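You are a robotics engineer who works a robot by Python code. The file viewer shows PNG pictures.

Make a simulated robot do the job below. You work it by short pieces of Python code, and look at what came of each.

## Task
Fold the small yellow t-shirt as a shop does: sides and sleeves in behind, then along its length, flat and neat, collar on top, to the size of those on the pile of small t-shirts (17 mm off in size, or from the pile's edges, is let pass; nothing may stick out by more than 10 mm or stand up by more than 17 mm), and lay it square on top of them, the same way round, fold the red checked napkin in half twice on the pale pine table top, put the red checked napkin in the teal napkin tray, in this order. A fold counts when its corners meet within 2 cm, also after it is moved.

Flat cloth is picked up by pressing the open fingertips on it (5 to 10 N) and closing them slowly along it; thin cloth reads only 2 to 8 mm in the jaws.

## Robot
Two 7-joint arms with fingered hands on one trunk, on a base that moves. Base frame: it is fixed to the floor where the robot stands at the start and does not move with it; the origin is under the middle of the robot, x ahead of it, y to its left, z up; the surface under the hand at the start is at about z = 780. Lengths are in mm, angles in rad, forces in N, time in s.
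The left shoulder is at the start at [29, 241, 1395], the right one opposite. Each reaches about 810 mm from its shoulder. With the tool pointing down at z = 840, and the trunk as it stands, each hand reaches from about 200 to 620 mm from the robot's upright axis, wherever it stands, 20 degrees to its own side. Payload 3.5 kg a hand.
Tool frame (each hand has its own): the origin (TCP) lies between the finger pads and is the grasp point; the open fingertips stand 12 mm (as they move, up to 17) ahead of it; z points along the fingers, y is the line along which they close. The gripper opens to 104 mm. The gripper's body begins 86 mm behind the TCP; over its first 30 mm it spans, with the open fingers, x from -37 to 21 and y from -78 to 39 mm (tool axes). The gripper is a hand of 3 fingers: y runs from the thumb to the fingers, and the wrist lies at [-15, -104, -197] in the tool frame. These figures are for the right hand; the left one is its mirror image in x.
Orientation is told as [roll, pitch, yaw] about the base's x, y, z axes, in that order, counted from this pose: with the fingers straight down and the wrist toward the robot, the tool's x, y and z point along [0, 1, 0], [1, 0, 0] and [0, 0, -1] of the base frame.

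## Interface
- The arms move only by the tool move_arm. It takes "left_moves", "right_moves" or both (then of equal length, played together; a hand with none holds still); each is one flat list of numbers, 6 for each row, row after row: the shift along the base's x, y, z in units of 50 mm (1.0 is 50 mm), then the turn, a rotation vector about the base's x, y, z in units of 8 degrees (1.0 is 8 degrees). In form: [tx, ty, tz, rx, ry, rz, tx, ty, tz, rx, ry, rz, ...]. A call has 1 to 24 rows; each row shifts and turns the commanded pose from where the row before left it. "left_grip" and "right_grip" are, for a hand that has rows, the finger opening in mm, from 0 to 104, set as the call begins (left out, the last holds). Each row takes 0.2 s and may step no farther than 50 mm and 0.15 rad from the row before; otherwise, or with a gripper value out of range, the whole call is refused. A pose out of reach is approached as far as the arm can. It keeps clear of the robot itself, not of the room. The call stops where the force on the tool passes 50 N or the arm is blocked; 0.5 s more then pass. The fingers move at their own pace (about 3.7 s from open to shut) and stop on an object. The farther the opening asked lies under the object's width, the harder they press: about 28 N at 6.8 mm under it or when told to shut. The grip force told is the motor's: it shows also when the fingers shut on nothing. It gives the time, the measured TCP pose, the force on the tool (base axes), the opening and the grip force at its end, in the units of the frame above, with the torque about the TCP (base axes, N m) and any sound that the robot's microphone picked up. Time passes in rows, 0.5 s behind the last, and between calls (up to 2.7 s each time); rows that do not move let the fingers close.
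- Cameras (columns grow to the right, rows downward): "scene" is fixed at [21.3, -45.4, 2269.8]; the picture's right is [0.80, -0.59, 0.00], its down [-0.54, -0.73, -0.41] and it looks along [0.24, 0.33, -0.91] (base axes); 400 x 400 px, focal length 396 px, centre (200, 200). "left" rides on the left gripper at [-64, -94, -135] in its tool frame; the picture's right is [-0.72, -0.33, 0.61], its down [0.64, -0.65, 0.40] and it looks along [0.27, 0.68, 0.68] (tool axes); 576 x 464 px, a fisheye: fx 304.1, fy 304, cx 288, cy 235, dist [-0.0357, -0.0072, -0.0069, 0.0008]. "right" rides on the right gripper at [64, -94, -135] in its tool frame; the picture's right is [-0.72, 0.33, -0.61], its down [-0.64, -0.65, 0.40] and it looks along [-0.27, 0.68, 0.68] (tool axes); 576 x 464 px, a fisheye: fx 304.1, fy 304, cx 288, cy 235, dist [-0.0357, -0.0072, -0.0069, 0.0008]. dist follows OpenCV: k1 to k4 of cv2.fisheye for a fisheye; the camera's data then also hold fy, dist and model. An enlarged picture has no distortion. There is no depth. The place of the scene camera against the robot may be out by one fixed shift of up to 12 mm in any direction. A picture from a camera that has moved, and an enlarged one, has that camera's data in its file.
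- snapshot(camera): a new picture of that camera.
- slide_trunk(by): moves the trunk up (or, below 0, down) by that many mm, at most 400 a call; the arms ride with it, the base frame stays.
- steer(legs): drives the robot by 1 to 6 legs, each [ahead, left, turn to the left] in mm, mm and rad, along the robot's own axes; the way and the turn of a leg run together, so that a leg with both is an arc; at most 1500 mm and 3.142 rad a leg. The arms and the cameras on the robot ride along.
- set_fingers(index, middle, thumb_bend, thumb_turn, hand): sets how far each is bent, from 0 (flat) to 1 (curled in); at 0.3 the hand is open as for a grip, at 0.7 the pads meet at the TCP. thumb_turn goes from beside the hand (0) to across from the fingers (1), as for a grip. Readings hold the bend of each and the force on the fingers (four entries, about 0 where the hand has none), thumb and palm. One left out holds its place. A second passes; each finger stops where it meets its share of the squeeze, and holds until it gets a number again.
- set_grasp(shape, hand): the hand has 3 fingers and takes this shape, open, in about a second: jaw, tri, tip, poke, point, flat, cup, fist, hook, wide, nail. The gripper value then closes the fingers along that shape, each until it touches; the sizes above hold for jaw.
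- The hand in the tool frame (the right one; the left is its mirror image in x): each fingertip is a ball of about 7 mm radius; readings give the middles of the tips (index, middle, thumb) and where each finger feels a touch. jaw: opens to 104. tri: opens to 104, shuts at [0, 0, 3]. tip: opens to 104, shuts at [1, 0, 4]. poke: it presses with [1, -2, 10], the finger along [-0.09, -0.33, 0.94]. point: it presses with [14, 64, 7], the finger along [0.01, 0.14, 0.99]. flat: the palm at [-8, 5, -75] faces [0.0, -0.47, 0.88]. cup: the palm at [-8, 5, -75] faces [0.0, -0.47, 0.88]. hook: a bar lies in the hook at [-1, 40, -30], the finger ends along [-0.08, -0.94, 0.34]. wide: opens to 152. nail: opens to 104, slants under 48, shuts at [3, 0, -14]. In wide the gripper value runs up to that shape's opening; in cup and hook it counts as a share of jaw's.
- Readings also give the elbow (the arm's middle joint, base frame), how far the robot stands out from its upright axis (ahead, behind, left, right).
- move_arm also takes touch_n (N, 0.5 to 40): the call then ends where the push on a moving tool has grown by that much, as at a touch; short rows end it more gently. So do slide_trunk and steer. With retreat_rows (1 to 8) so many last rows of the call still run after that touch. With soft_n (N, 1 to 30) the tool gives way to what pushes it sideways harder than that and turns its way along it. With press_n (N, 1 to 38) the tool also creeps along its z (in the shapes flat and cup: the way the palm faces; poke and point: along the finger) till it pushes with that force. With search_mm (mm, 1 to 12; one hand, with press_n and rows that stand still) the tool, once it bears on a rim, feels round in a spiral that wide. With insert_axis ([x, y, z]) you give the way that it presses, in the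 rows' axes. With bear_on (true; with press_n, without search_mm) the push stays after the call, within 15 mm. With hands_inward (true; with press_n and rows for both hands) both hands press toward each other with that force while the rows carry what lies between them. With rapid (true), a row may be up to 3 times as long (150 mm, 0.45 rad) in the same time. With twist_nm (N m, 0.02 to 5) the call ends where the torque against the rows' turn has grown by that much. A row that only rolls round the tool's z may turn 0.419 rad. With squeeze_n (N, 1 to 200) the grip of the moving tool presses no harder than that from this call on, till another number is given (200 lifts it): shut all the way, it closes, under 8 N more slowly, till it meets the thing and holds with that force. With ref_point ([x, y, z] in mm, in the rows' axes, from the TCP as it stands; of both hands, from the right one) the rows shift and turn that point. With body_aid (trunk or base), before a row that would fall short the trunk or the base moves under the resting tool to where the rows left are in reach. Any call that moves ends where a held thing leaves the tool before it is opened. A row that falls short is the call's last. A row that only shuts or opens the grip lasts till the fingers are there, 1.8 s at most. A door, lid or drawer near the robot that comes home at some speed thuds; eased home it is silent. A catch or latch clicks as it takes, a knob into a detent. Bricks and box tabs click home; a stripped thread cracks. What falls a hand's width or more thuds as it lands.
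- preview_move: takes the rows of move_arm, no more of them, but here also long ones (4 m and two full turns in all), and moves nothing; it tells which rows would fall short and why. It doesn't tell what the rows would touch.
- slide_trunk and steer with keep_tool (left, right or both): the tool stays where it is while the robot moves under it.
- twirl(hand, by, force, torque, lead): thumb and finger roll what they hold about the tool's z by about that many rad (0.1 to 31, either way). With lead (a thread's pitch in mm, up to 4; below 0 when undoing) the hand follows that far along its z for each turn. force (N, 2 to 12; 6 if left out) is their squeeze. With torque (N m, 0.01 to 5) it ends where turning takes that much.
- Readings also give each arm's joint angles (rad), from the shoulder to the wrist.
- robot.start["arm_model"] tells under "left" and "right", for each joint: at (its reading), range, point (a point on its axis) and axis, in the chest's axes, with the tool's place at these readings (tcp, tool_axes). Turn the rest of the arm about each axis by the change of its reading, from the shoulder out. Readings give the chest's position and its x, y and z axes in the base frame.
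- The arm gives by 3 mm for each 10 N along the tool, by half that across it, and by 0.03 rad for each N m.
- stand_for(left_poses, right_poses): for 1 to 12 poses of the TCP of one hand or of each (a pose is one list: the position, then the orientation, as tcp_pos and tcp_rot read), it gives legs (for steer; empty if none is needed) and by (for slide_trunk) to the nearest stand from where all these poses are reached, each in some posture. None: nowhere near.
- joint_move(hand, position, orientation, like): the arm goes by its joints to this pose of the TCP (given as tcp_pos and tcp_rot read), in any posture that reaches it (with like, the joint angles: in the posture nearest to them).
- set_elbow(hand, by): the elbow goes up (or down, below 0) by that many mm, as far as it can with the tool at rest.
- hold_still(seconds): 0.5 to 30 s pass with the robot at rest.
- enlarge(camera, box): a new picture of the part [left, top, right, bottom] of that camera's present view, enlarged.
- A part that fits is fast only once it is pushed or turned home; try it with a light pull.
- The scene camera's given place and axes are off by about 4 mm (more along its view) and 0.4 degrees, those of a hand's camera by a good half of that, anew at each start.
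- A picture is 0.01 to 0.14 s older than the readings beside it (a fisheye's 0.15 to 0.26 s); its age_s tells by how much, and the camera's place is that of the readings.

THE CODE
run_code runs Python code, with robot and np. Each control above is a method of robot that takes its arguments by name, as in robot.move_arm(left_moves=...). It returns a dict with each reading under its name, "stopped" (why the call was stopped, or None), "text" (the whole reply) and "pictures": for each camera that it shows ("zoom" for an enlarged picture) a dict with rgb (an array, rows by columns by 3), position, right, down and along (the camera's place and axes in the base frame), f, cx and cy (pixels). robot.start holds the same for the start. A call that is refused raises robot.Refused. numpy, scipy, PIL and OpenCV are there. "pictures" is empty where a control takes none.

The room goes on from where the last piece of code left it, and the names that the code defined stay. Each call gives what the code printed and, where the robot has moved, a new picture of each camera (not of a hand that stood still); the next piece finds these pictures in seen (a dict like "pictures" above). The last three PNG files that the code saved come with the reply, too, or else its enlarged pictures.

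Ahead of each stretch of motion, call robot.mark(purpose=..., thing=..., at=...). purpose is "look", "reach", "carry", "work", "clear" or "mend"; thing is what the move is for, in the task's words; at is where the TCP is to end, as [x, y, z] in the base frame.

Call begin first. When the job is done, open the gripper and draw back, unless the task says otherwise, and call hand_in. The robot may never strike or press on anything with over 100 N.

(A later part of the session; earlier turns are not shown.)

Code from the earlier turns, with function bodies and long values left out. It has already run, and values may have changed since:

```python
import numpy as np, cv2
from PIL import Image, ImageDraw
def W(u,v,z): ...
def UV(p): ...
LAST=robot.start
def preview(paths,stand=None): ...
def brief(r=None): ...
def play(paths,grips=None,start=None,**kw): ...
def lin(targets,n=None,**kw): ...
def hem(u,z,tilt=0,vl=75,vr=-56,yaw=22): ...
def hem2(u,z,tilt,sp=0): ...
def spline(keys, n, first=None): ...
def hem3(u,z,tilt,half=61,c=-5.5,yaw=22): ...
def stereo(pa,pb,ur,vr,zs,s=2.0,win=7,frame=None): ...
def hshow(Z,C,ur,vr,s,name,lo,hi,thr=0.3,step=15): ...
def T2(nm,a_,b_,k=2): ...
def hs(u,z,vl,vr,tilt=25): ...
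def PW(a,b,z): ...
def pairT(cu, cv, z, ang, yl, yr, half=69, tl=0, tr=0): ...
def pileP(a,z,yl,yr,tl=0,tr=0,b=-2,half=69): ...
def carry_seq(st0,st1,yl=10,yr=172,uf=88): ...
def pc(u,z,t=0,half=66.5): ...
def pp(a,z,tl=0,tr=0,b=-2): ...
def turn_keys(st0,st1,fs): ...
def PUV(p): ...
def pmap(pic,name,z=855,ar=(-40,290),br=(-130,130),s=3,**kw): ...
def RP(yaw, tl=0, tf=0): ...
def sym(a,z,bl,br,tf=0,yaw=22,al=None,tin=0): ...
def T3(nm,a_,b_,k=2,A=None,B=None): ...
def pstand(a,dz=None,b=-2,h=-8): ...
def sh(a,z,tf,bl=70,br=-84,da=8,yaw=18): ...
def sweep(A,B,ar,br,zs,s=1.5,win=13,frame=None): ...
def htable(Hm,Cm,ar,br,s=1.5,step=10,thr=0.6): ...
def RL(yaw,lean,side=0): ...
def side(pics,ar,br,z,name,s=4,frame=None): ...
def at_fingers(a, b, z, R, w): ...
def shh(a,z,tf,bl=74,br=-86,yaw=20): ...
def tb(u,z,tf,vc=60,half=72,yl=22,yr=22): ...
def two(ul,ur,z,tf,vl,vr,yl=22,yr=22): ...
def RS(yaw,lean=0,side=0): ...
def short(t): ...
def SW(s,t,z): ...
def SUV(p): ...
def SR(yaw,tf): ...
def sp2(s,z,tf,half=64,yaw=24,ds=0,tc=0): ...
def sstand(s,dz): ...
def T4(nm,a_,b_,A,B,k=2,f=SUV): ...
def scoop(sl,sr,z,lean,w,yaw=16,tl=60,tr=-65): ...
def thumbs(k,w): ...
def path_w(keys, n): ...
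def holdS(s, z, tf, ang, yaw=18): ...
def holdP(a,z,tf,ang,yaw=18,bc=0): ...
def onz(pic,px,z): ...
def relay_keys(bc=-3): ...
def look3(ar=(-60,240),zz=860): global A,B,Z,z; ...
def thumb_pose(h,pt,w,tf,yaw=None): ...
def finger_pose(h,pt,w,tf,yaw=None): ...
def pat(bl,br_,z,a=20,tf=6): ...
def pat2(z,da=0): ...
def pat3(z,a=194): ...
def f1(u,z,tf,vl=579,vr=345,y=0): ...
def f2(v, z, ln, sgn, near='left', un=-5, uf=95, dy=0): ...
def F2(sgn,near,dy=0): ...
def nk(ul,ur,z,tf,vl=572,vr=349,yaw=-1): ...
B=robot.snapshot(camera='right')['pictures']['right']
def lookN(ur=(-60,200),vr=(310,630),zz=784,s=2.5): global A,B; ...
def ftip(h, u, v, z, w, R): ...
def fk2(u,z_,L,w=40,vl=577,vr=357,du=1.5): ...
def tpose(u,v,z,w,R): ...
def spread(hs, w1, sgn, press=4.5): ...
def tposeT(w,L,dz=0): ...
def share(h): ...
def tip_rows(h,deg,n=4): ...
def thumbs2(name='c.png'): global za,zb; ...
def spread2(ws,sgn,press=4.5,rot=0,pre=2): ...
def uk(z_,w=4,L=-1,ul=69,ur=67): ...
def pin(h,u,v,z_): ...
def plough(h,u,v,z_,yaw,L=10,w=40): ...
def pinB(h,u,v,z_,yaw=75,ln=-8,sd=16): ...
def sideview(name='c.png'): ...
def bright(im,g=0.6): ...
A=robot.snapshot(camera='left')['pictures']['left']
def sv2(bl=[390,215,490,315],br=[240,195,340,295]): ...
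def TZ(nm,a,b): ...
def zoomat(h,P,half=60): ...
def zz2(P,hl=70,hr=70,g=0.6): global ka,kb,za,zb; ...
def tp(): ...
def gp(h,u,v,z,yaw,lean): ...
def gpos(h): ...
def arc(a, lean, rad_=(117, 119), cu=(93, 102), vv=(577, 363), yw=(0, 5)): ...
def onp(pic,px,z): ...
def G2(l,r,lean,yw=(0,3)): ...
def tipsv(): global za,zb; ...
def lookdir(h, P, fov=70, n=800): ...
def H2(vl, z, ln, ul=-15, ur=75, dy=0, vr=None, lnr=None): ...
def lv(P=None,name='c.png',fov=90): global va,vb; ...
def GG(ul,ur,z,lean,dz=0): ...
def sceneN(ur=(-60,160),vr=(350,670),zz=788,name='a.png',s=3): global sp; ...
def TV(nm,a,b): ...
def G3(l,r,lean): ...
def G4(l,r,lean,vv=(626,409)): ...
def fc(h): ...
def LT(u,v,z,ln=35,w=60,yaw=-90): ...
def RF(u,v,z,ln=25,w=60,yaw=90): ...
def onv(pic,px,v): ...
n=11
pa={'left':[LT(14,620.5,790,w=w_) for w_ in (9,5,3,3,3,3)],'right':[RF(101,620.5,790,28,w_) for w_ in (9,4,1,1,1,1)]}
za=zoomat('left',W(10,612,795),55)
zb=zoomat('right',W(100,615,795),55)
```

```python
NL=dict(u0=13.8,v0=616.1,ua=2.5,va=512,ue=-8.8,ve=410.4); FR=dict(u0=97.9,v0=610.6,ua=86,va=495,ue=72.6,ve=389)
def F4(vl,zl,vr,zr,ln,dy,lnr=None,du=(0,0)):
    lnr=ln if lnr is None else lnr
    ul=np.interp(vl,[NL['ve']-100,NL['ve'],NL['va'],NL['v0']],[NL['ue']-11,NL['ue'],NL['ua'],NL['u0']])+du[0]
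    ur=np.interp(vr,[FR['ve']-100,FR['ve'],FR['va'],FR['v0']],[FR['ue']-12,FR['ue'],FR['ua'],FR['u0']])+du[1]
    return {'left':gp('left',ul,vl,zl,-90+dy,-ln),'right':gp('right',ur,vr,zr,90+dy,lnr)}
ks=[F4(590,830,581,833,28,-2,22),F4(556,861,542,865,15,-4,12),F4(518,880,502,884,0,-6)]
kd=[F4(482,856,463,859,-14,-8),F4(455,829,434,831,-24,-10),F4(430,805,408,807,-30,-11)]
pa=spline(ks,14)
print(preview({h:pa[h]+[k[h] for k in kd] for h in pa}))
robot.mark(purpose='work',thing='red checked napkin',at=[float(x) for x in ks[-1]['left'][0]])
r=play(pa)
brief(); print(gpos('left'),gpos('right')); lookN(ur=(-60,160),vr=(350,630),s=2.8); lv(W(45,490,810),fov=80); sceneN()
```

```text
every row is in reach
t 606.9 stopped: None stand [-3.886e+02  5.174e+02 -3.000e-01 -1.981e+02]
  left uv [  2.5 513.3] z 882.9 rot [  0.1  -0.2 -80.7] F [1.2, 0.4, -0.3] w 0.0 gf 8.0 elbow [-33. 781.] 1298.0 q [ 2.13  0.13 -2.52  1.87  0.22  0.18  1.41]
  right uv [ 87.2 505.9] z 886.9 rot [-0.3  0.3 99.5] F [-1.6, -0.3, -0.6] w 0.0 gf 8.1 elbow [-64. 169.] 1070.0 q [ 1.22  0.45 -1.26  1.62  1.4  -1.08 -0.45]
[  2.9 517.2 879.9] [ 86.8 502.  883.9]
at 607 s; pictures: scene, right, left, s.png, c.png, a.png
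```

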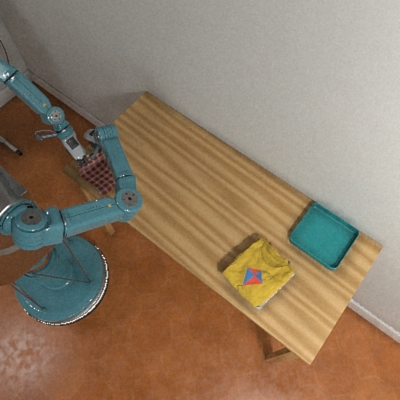

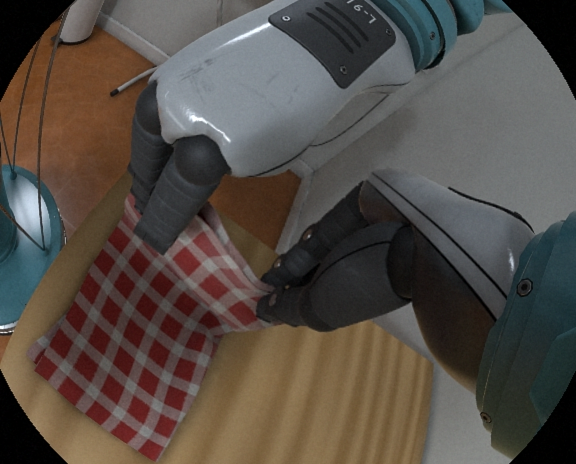

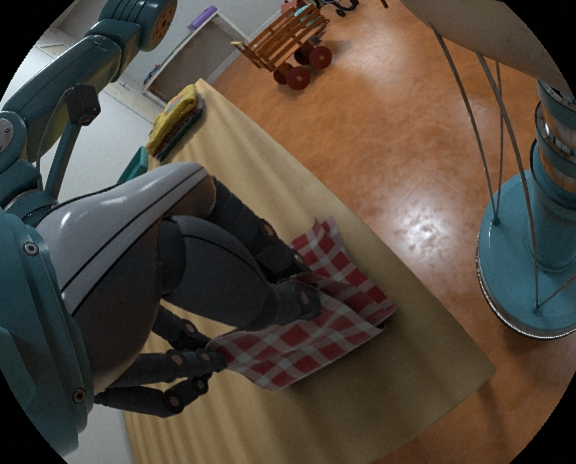

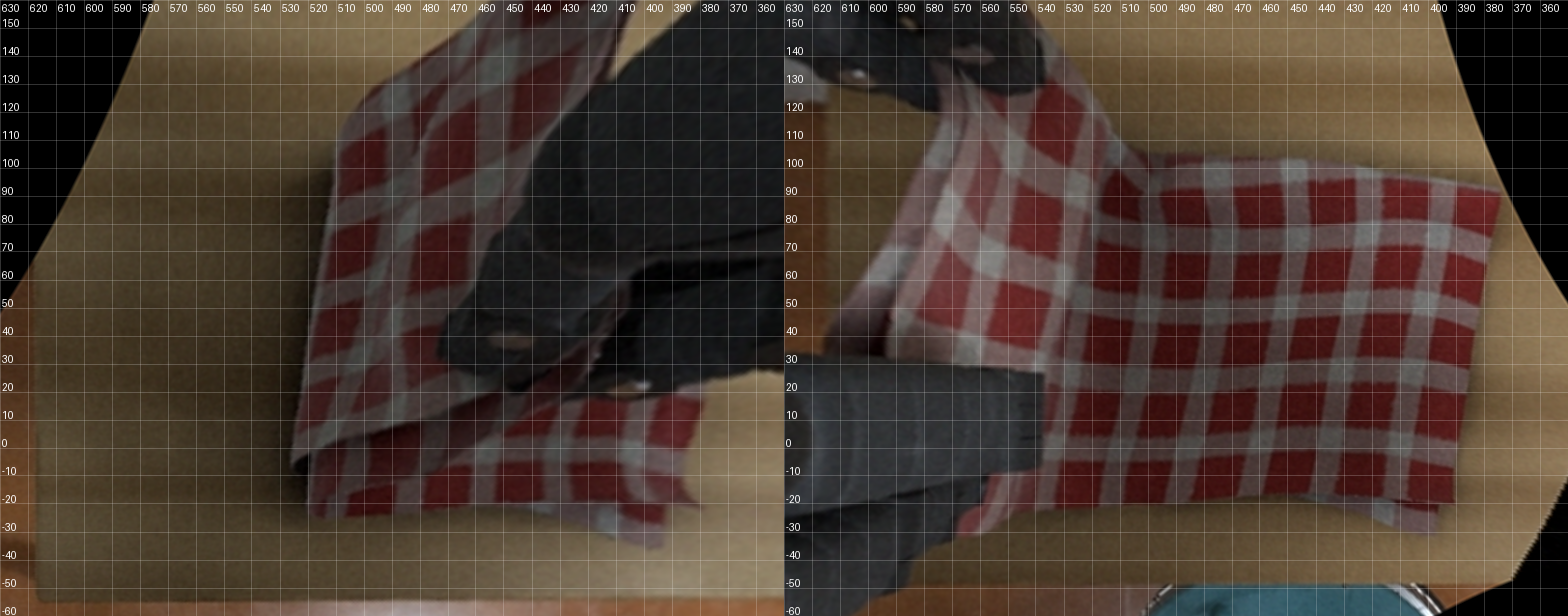

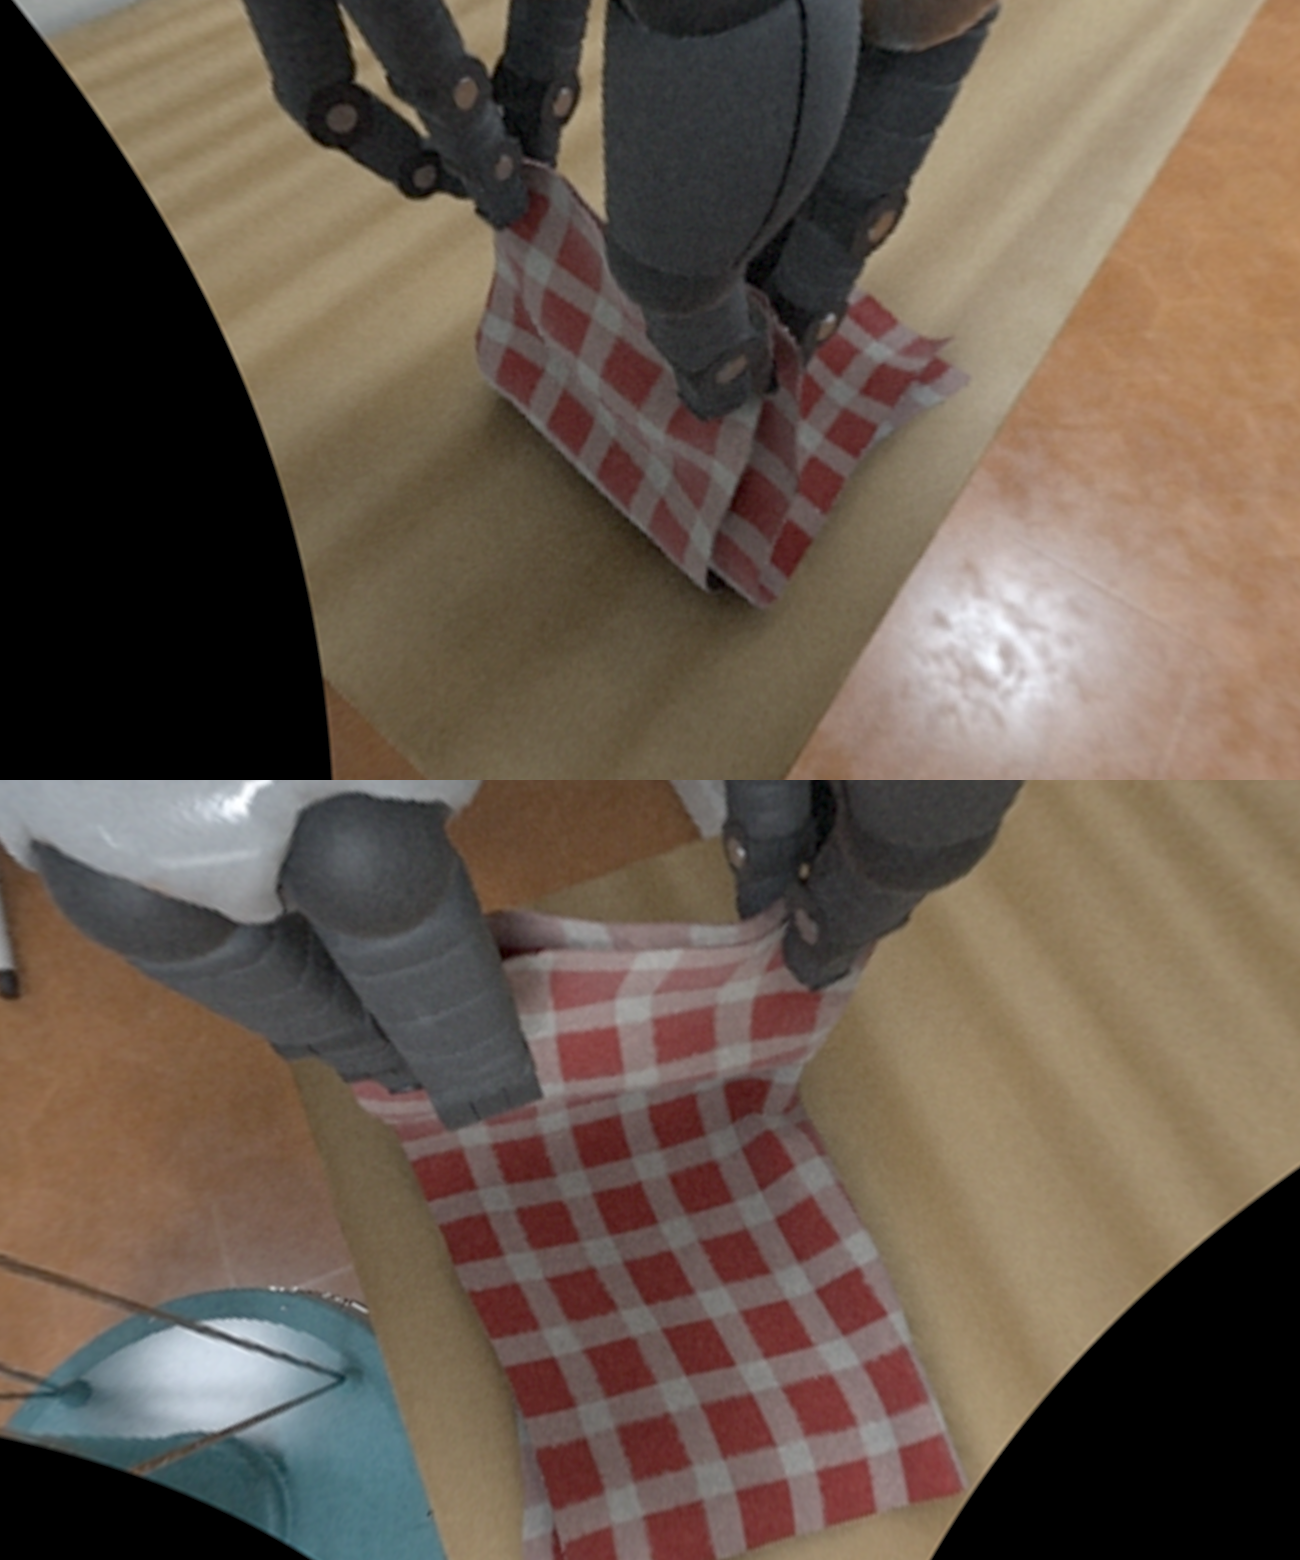

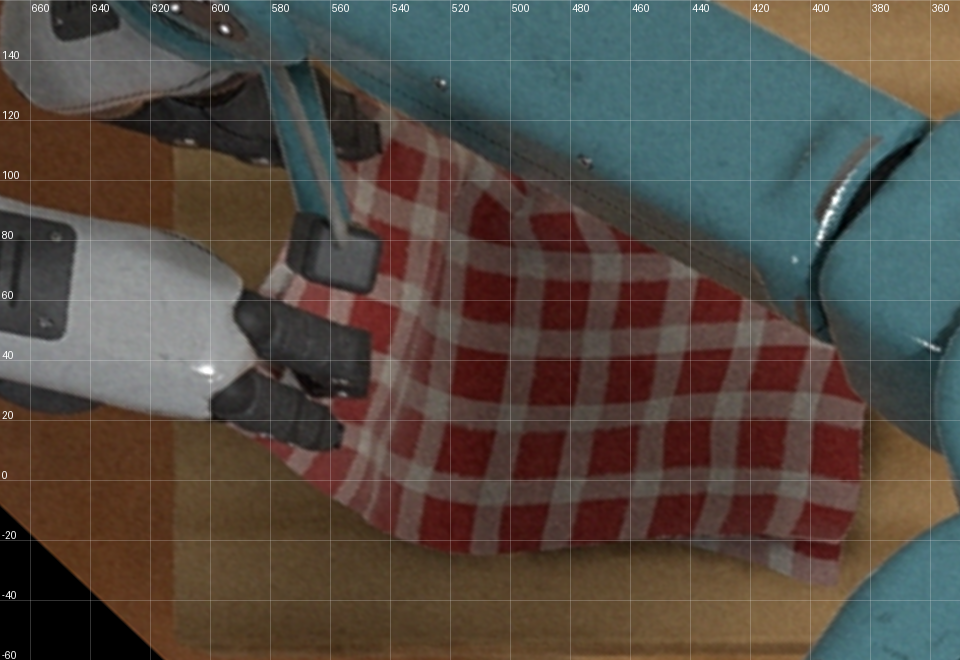

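```python
kd=[F4(483,857,464,860,-14,-8),F4(455,831,434,833,-24,-10),F4(431,809,409,811,-30,-11)]
pa=spline(kd,12)
robot.mark(purpose='work',thing='red checked napkin',at=[float(x) for x in kd[-1]['left'][0]])
r=play(pa)
brief(); print(gpos('left'),gpos('right')); lookN(ur=(-60,140),vr=(330,570),s=3.2); lv(W(35,430,795),fov=80); sceneN(ur=(-60,140),vr=(330,570),s=4)
print('camL',UV(A['position']),A['position'][2],'camR',UV(B['position']),B['position'][2])
```

```text
t 610.4 stopped: None stand [-3.886e+02  5.174e+02 -3.000e-01 -1.983e+02]
  left uv [ -8. 426.] z 808.7 rot [ -0.3  30.1 -85.9] F [2.1, 0.6, 0.5] w 0.0 gf 7.5 elbow [-48. 620.] 1214.0 q [ 1.85 -0.4  -2.38  1.29 -1.01  0.7   2.77]
  right uv [ 75.8 410.6] z 815.6 rot [  0.2 -30.2  93.9] F [-0.9, -0.9, 0.4] w 0.0 gf 7.7 elbow [-185.   91.] 997.0 q [ 0.65  0.74 -0.88  1.53  2.04 -0.8  -1.4 ]
[ -7.1 430.9 808.1] [ 75.4 408.7 811. ]
camL [-68.08790317 450.90579664] 973.6 camR [-15.85122626 276.37170374] 884.4
at 610 s; pictures: scene, right, left, s.png, c.png, a.png
```

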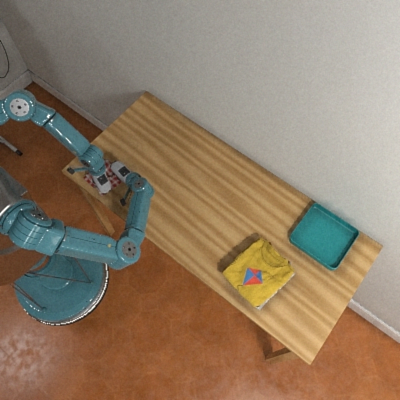

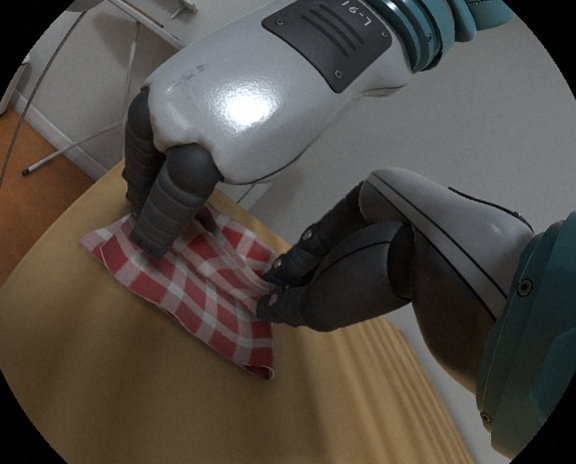

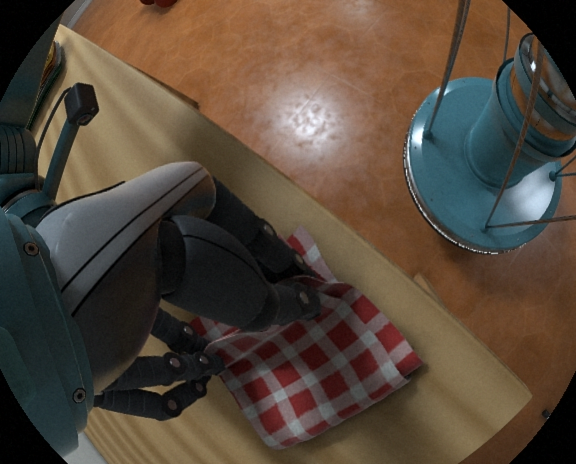

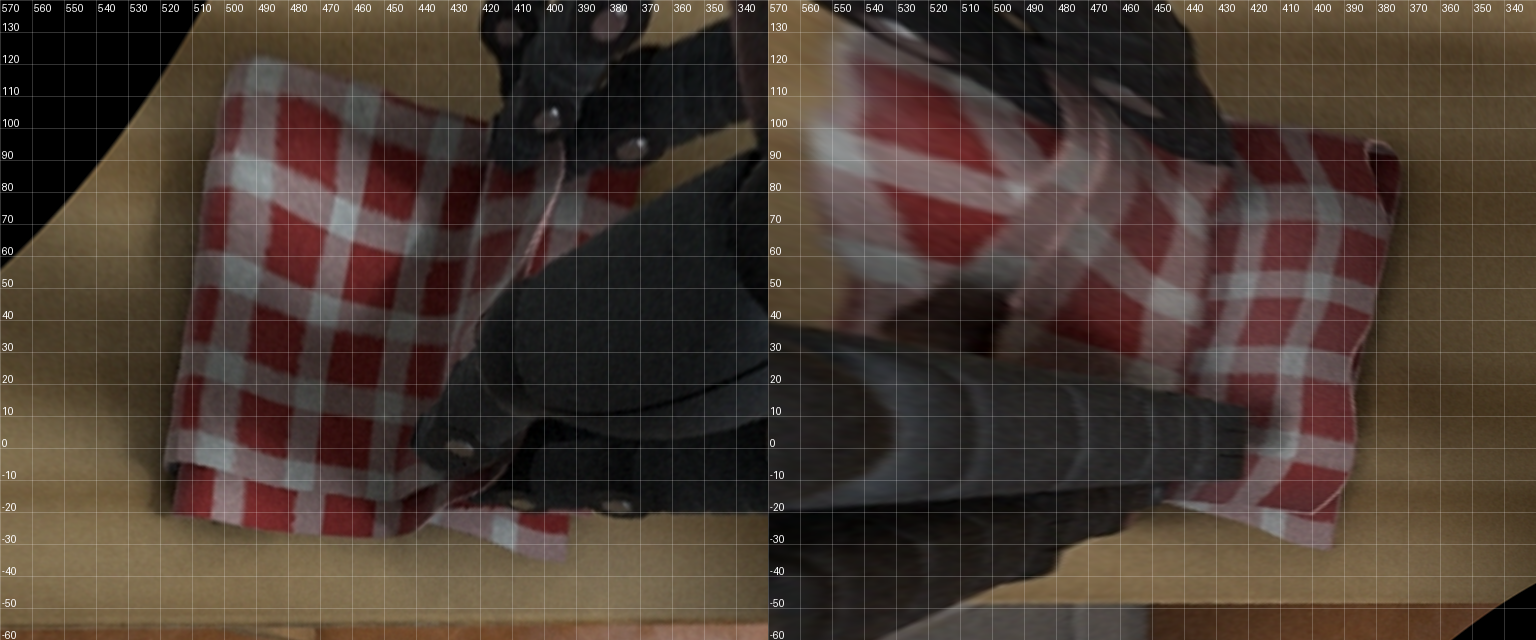

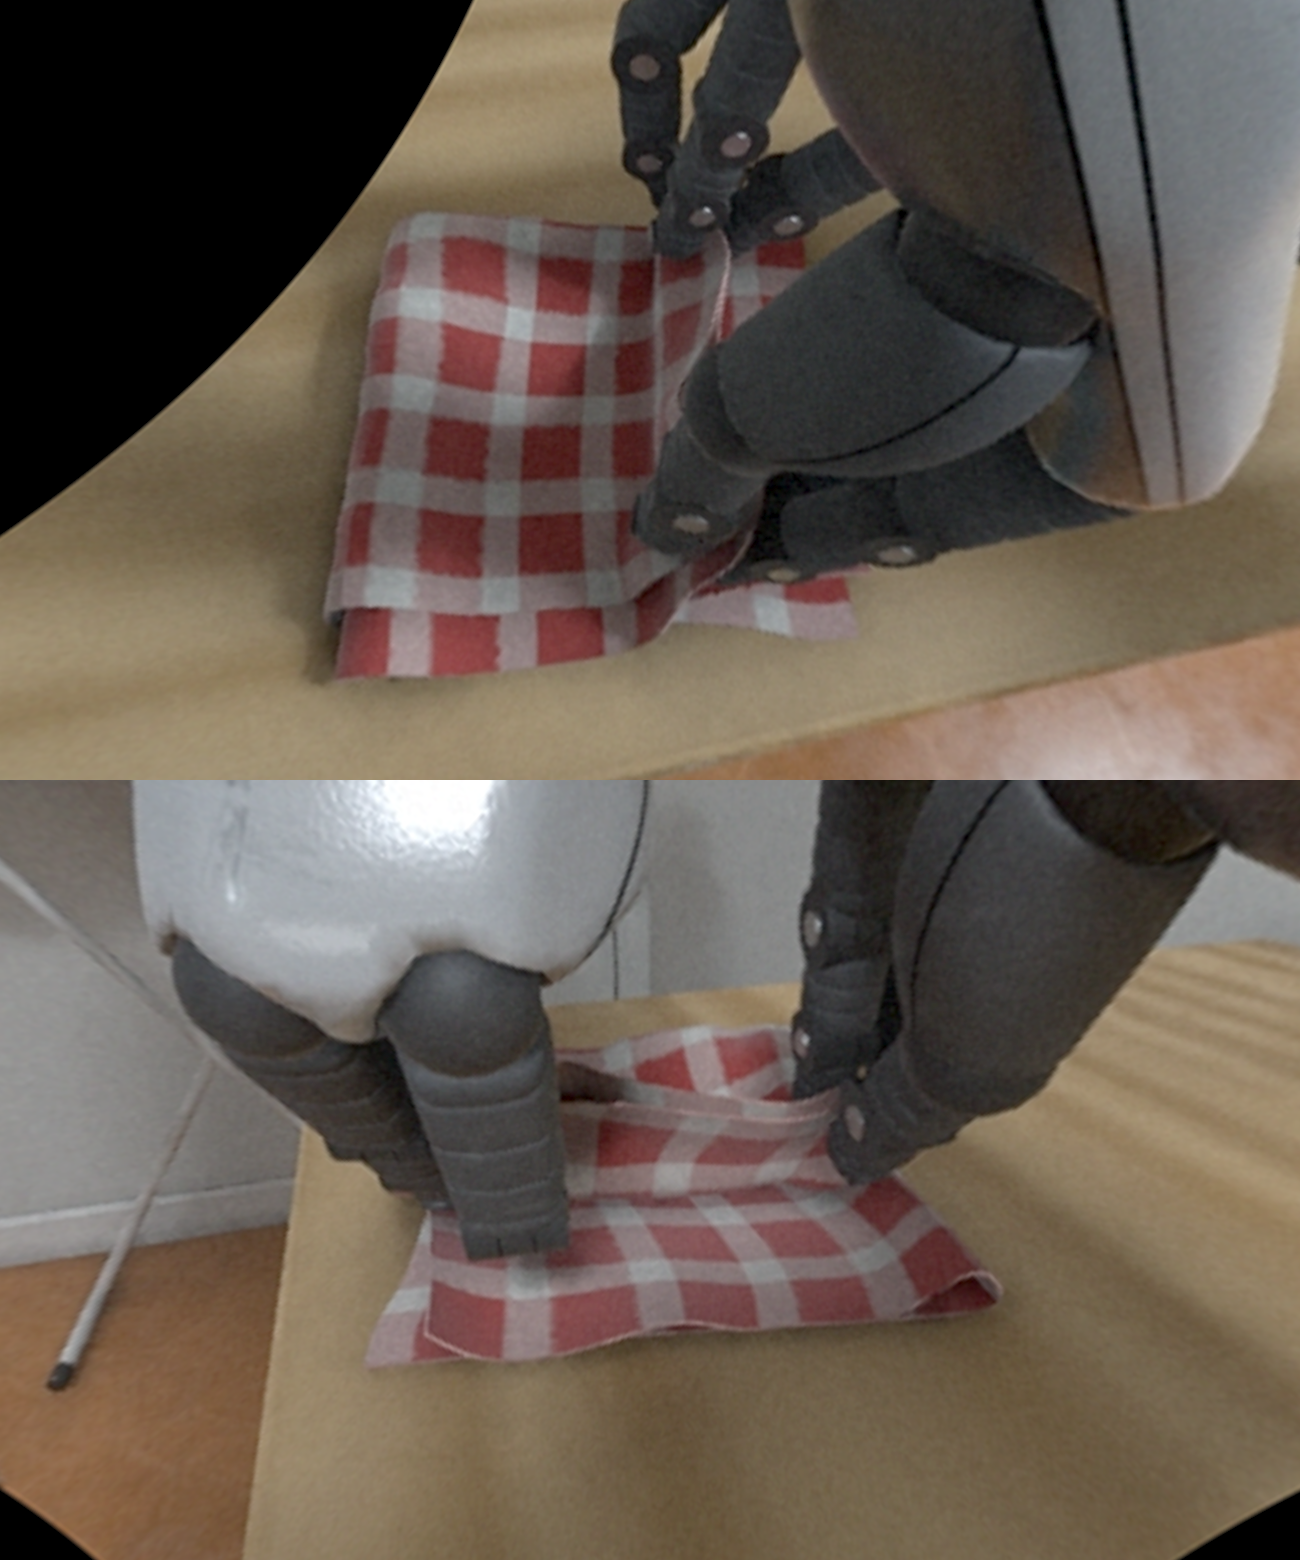

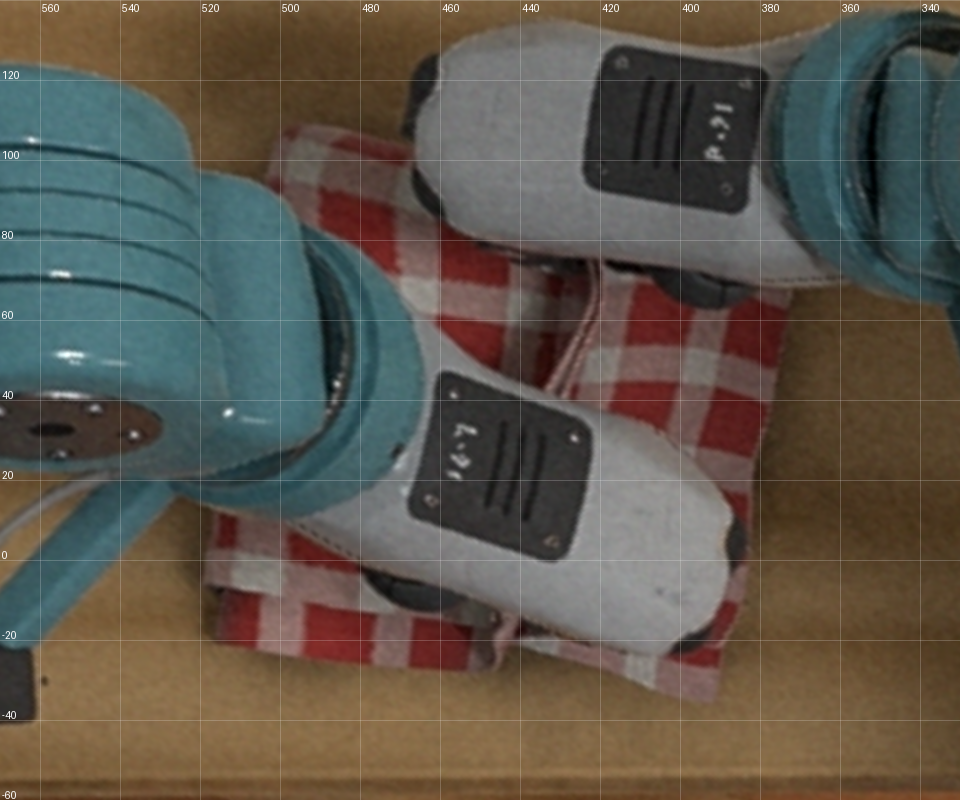

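```python
k=F4(418,801,395,803,-32,-11,lnr=-40,du=(-1,-1))
pa=lin(k,5); print(preview(pa))
robot.mark(purpose='work',thing='red checked napkin',at=[float(x) for x in k['left'][0]])
r=play(pa)
brief(); print(gpos('left'),gpos('right')); tp(); lookN(ur=(-60,140),vr=(330,570),s=3.2); lv(W(35,430,795),fov=70)
```

```text
every row is in reach
t 611.7 stopped: None stand [-3.886e+02  5.174e+02 -3.000e-01 -1.986e+02]
  left uv [ -9.6 413.6] z 802.1 rot [  0.2  31.7 -85.9] F [1.7, 0.3, 0.7] w 0.0 gf 8.1 elbow [-47. 619.] 1187.0 q [ 1.75 -0.4  -2.29  1.2  -1.18  0.82  2.83]
  right uv [ 72.9 396.6] z 808.4 rot [  0.1 -39.7  94. ] F [-0.7, -1.4, 0.4] w 0.0 gf 8.0 elbow [-204.  101.] 976.0 q [ 0.53  0.69 -0.74  1.4   2.24 -0.93 -1.68]
[ -8.6 418.5 801.6] [ 72.7 395.5 803.5]
left [array([-15.3, 414. , 796.7]), array([  0.9, 411.9, 797. ]), array([ -8.4, 424. , 803.8])]
right [array([ 67.9, 403. , 808. ]), array([ 85. , 398.7, 807.1]), array([ 72.1, 392.2, 799.9])]
at 612 s; pictures: scene, right, left, s.png, c.png
```

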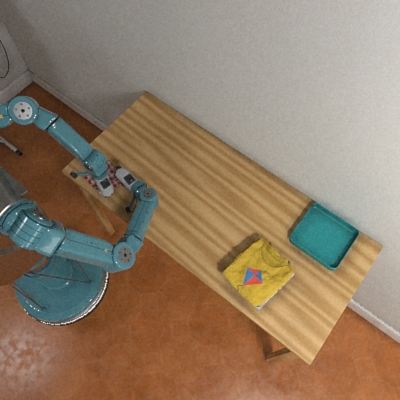

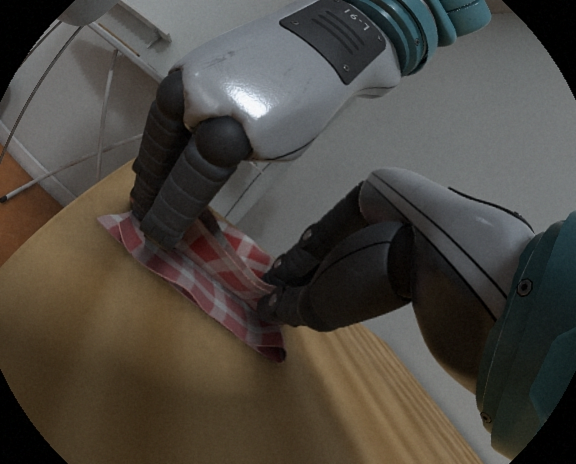

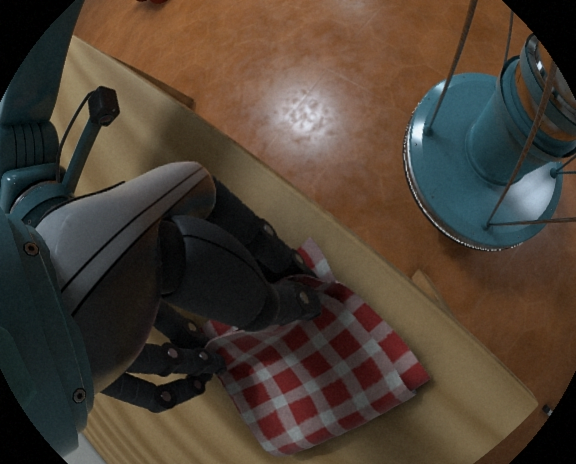

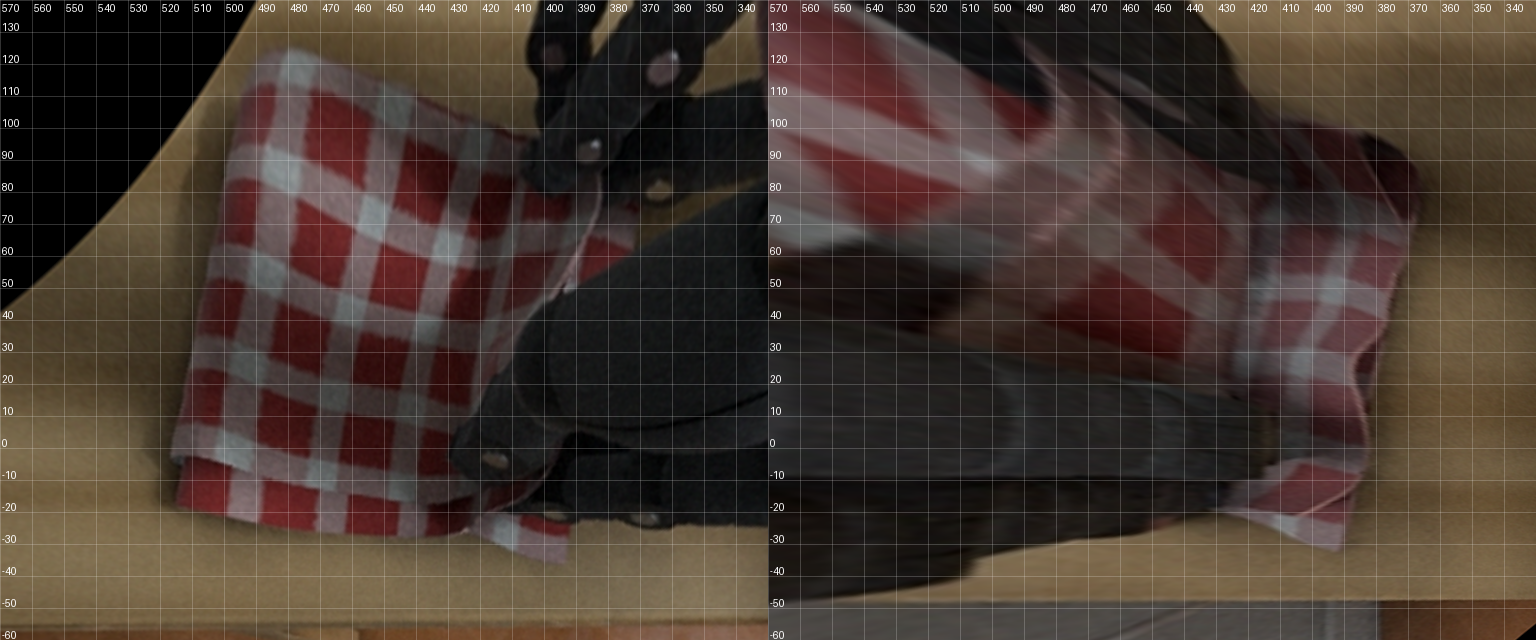

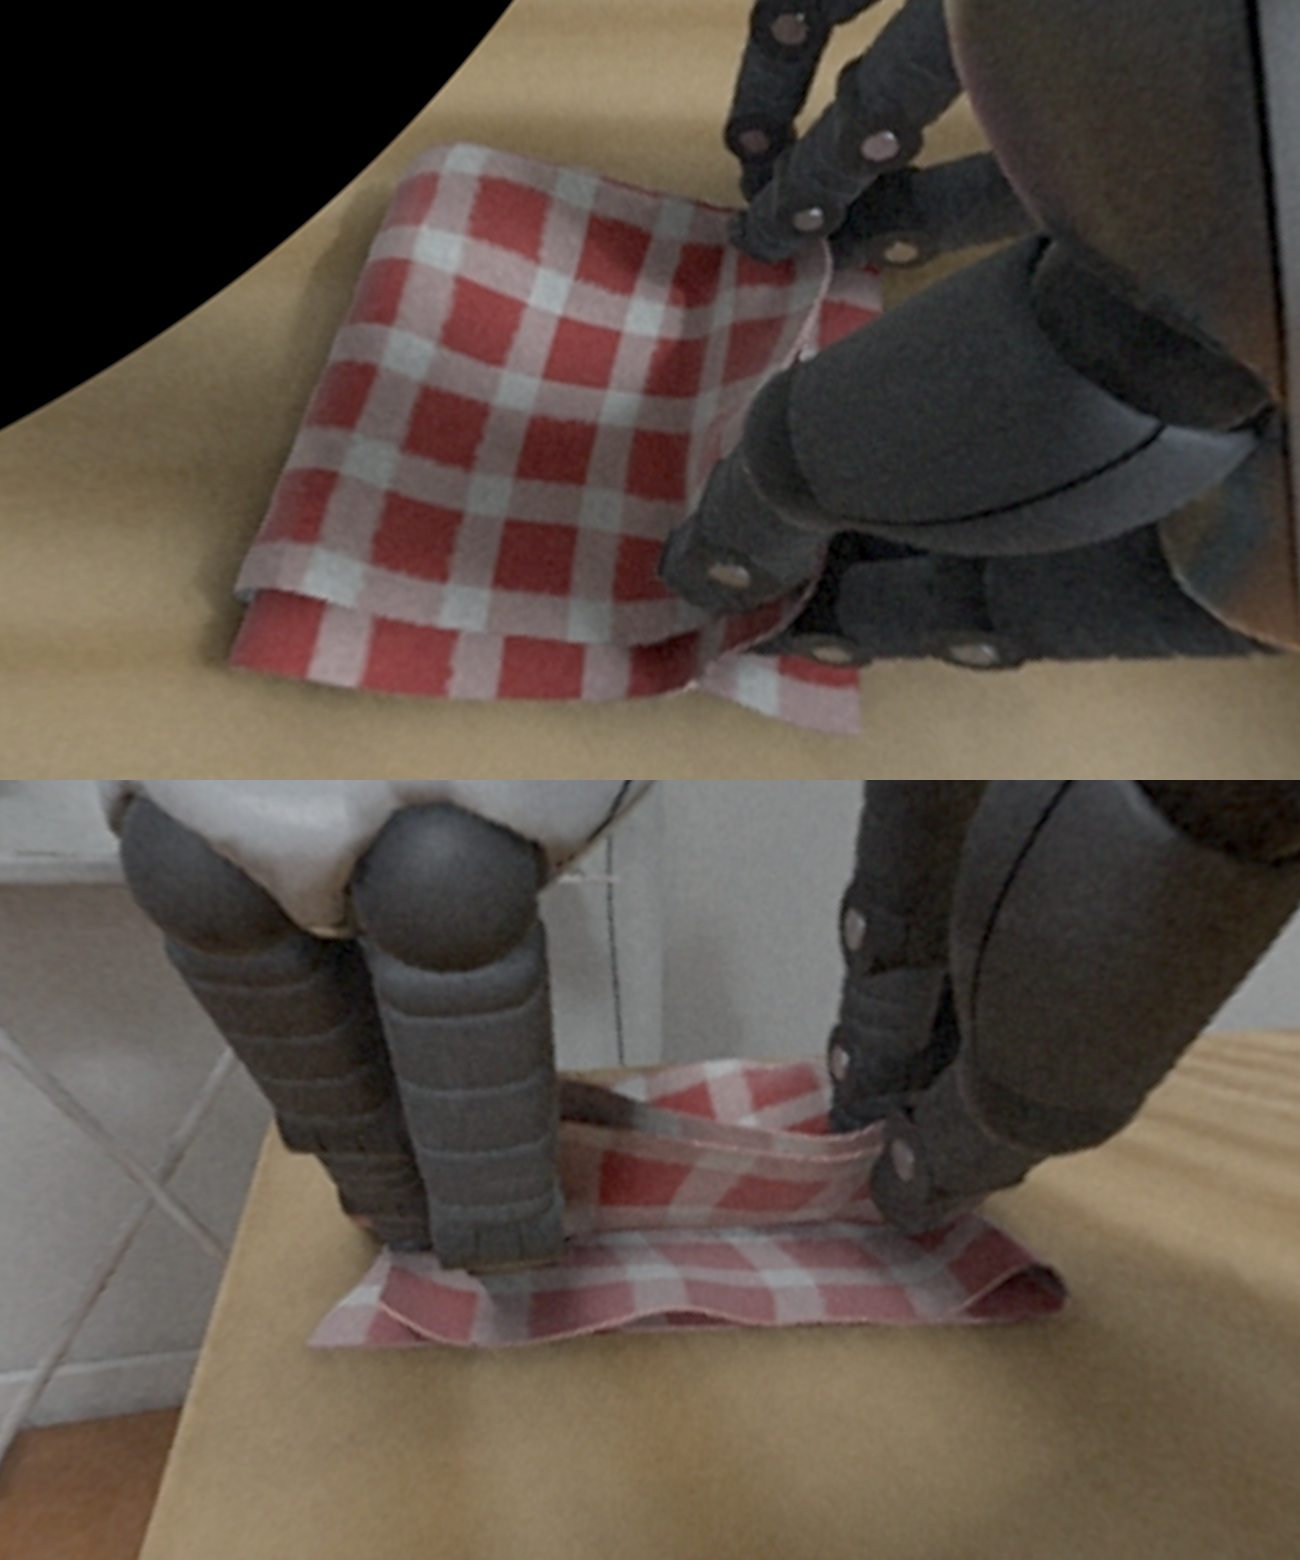

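```python
sq=[(-10,415,798,32,-5),(-11,415.5,799,32,2),(-11,415.5,800,31,8),(-11.5,413,801,29,14),(-12.5,405,803,25,16),(-14,395,805,20,16),(-15.5,384,808,15,16),(-17,374,812,10,16)]
sr=[(70,394.5,801,-40,5),(69,395,802,-39,9),(69,395,802,-37,13),(68.5,392,802.5,-34,16),(67,384,804,-29,16),(65.5,374,806,-23,16),(64,363,809,-17,16),(62,353,812,-11,16)]
pa={'left':[plough('left',u,v,z_,-101,L=L_,w=w_) for u,v,z_,L_,w_ in sq],'right':[tpose(u,v,z_,w_,RS(79,L_)) for u,v,z_,L_,w_ in sr]}
print(preview(pa))
robot.mark(purpose='clear',thing='red checked napkin',at=[float(x) for x in pa['left'][-1][0]])
r=play(pa,grips={'left':16,'right':16})
brief(); tp(); lookN(ur=(-60,140),vr=(330,570),s=3.2); lv(W(35,430,795),fov=70)
```

```text
every row is in reach
t 613.9 stopped: None stand [-3.887e+02  5.173e+02 -3.000e-01 -1.980e+02]
  left uv [-16.4 388.3] z 818.5 rot [  0.   10.1 -86.1] F [0.0, 0.6, 0.2] w 16.0 gf 0.1 elbow [-25. 710.] 1132.0 q [ 1.52 -0.06 -1.92  1.42 -1.56  0.76  2.83]
  right uv [ 65.2 366.9] z 817.2 rot [  0.2 -11.   94.2] F [0.3, -0.4, -0.1] w 16.9 gf 0.0 elbow [-167.   63.] 1042.0 q [ 0.85  0.87 -1.08  1.7   1.7  -0.83 -0.96]
left [array([-24.4, 375.1, 811.8]), array([ -8.6, 371.5, 811.2]), array([-12.5, 403.6, 818.4])]
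right [array([ 63. , 383.5, 816.6]), array([ 78.3, 380.4, 815.9]), array([ 62.6, 352.9, 811.8])]
at 614 s; pictures: scene, right, left, s.png, c.png
```

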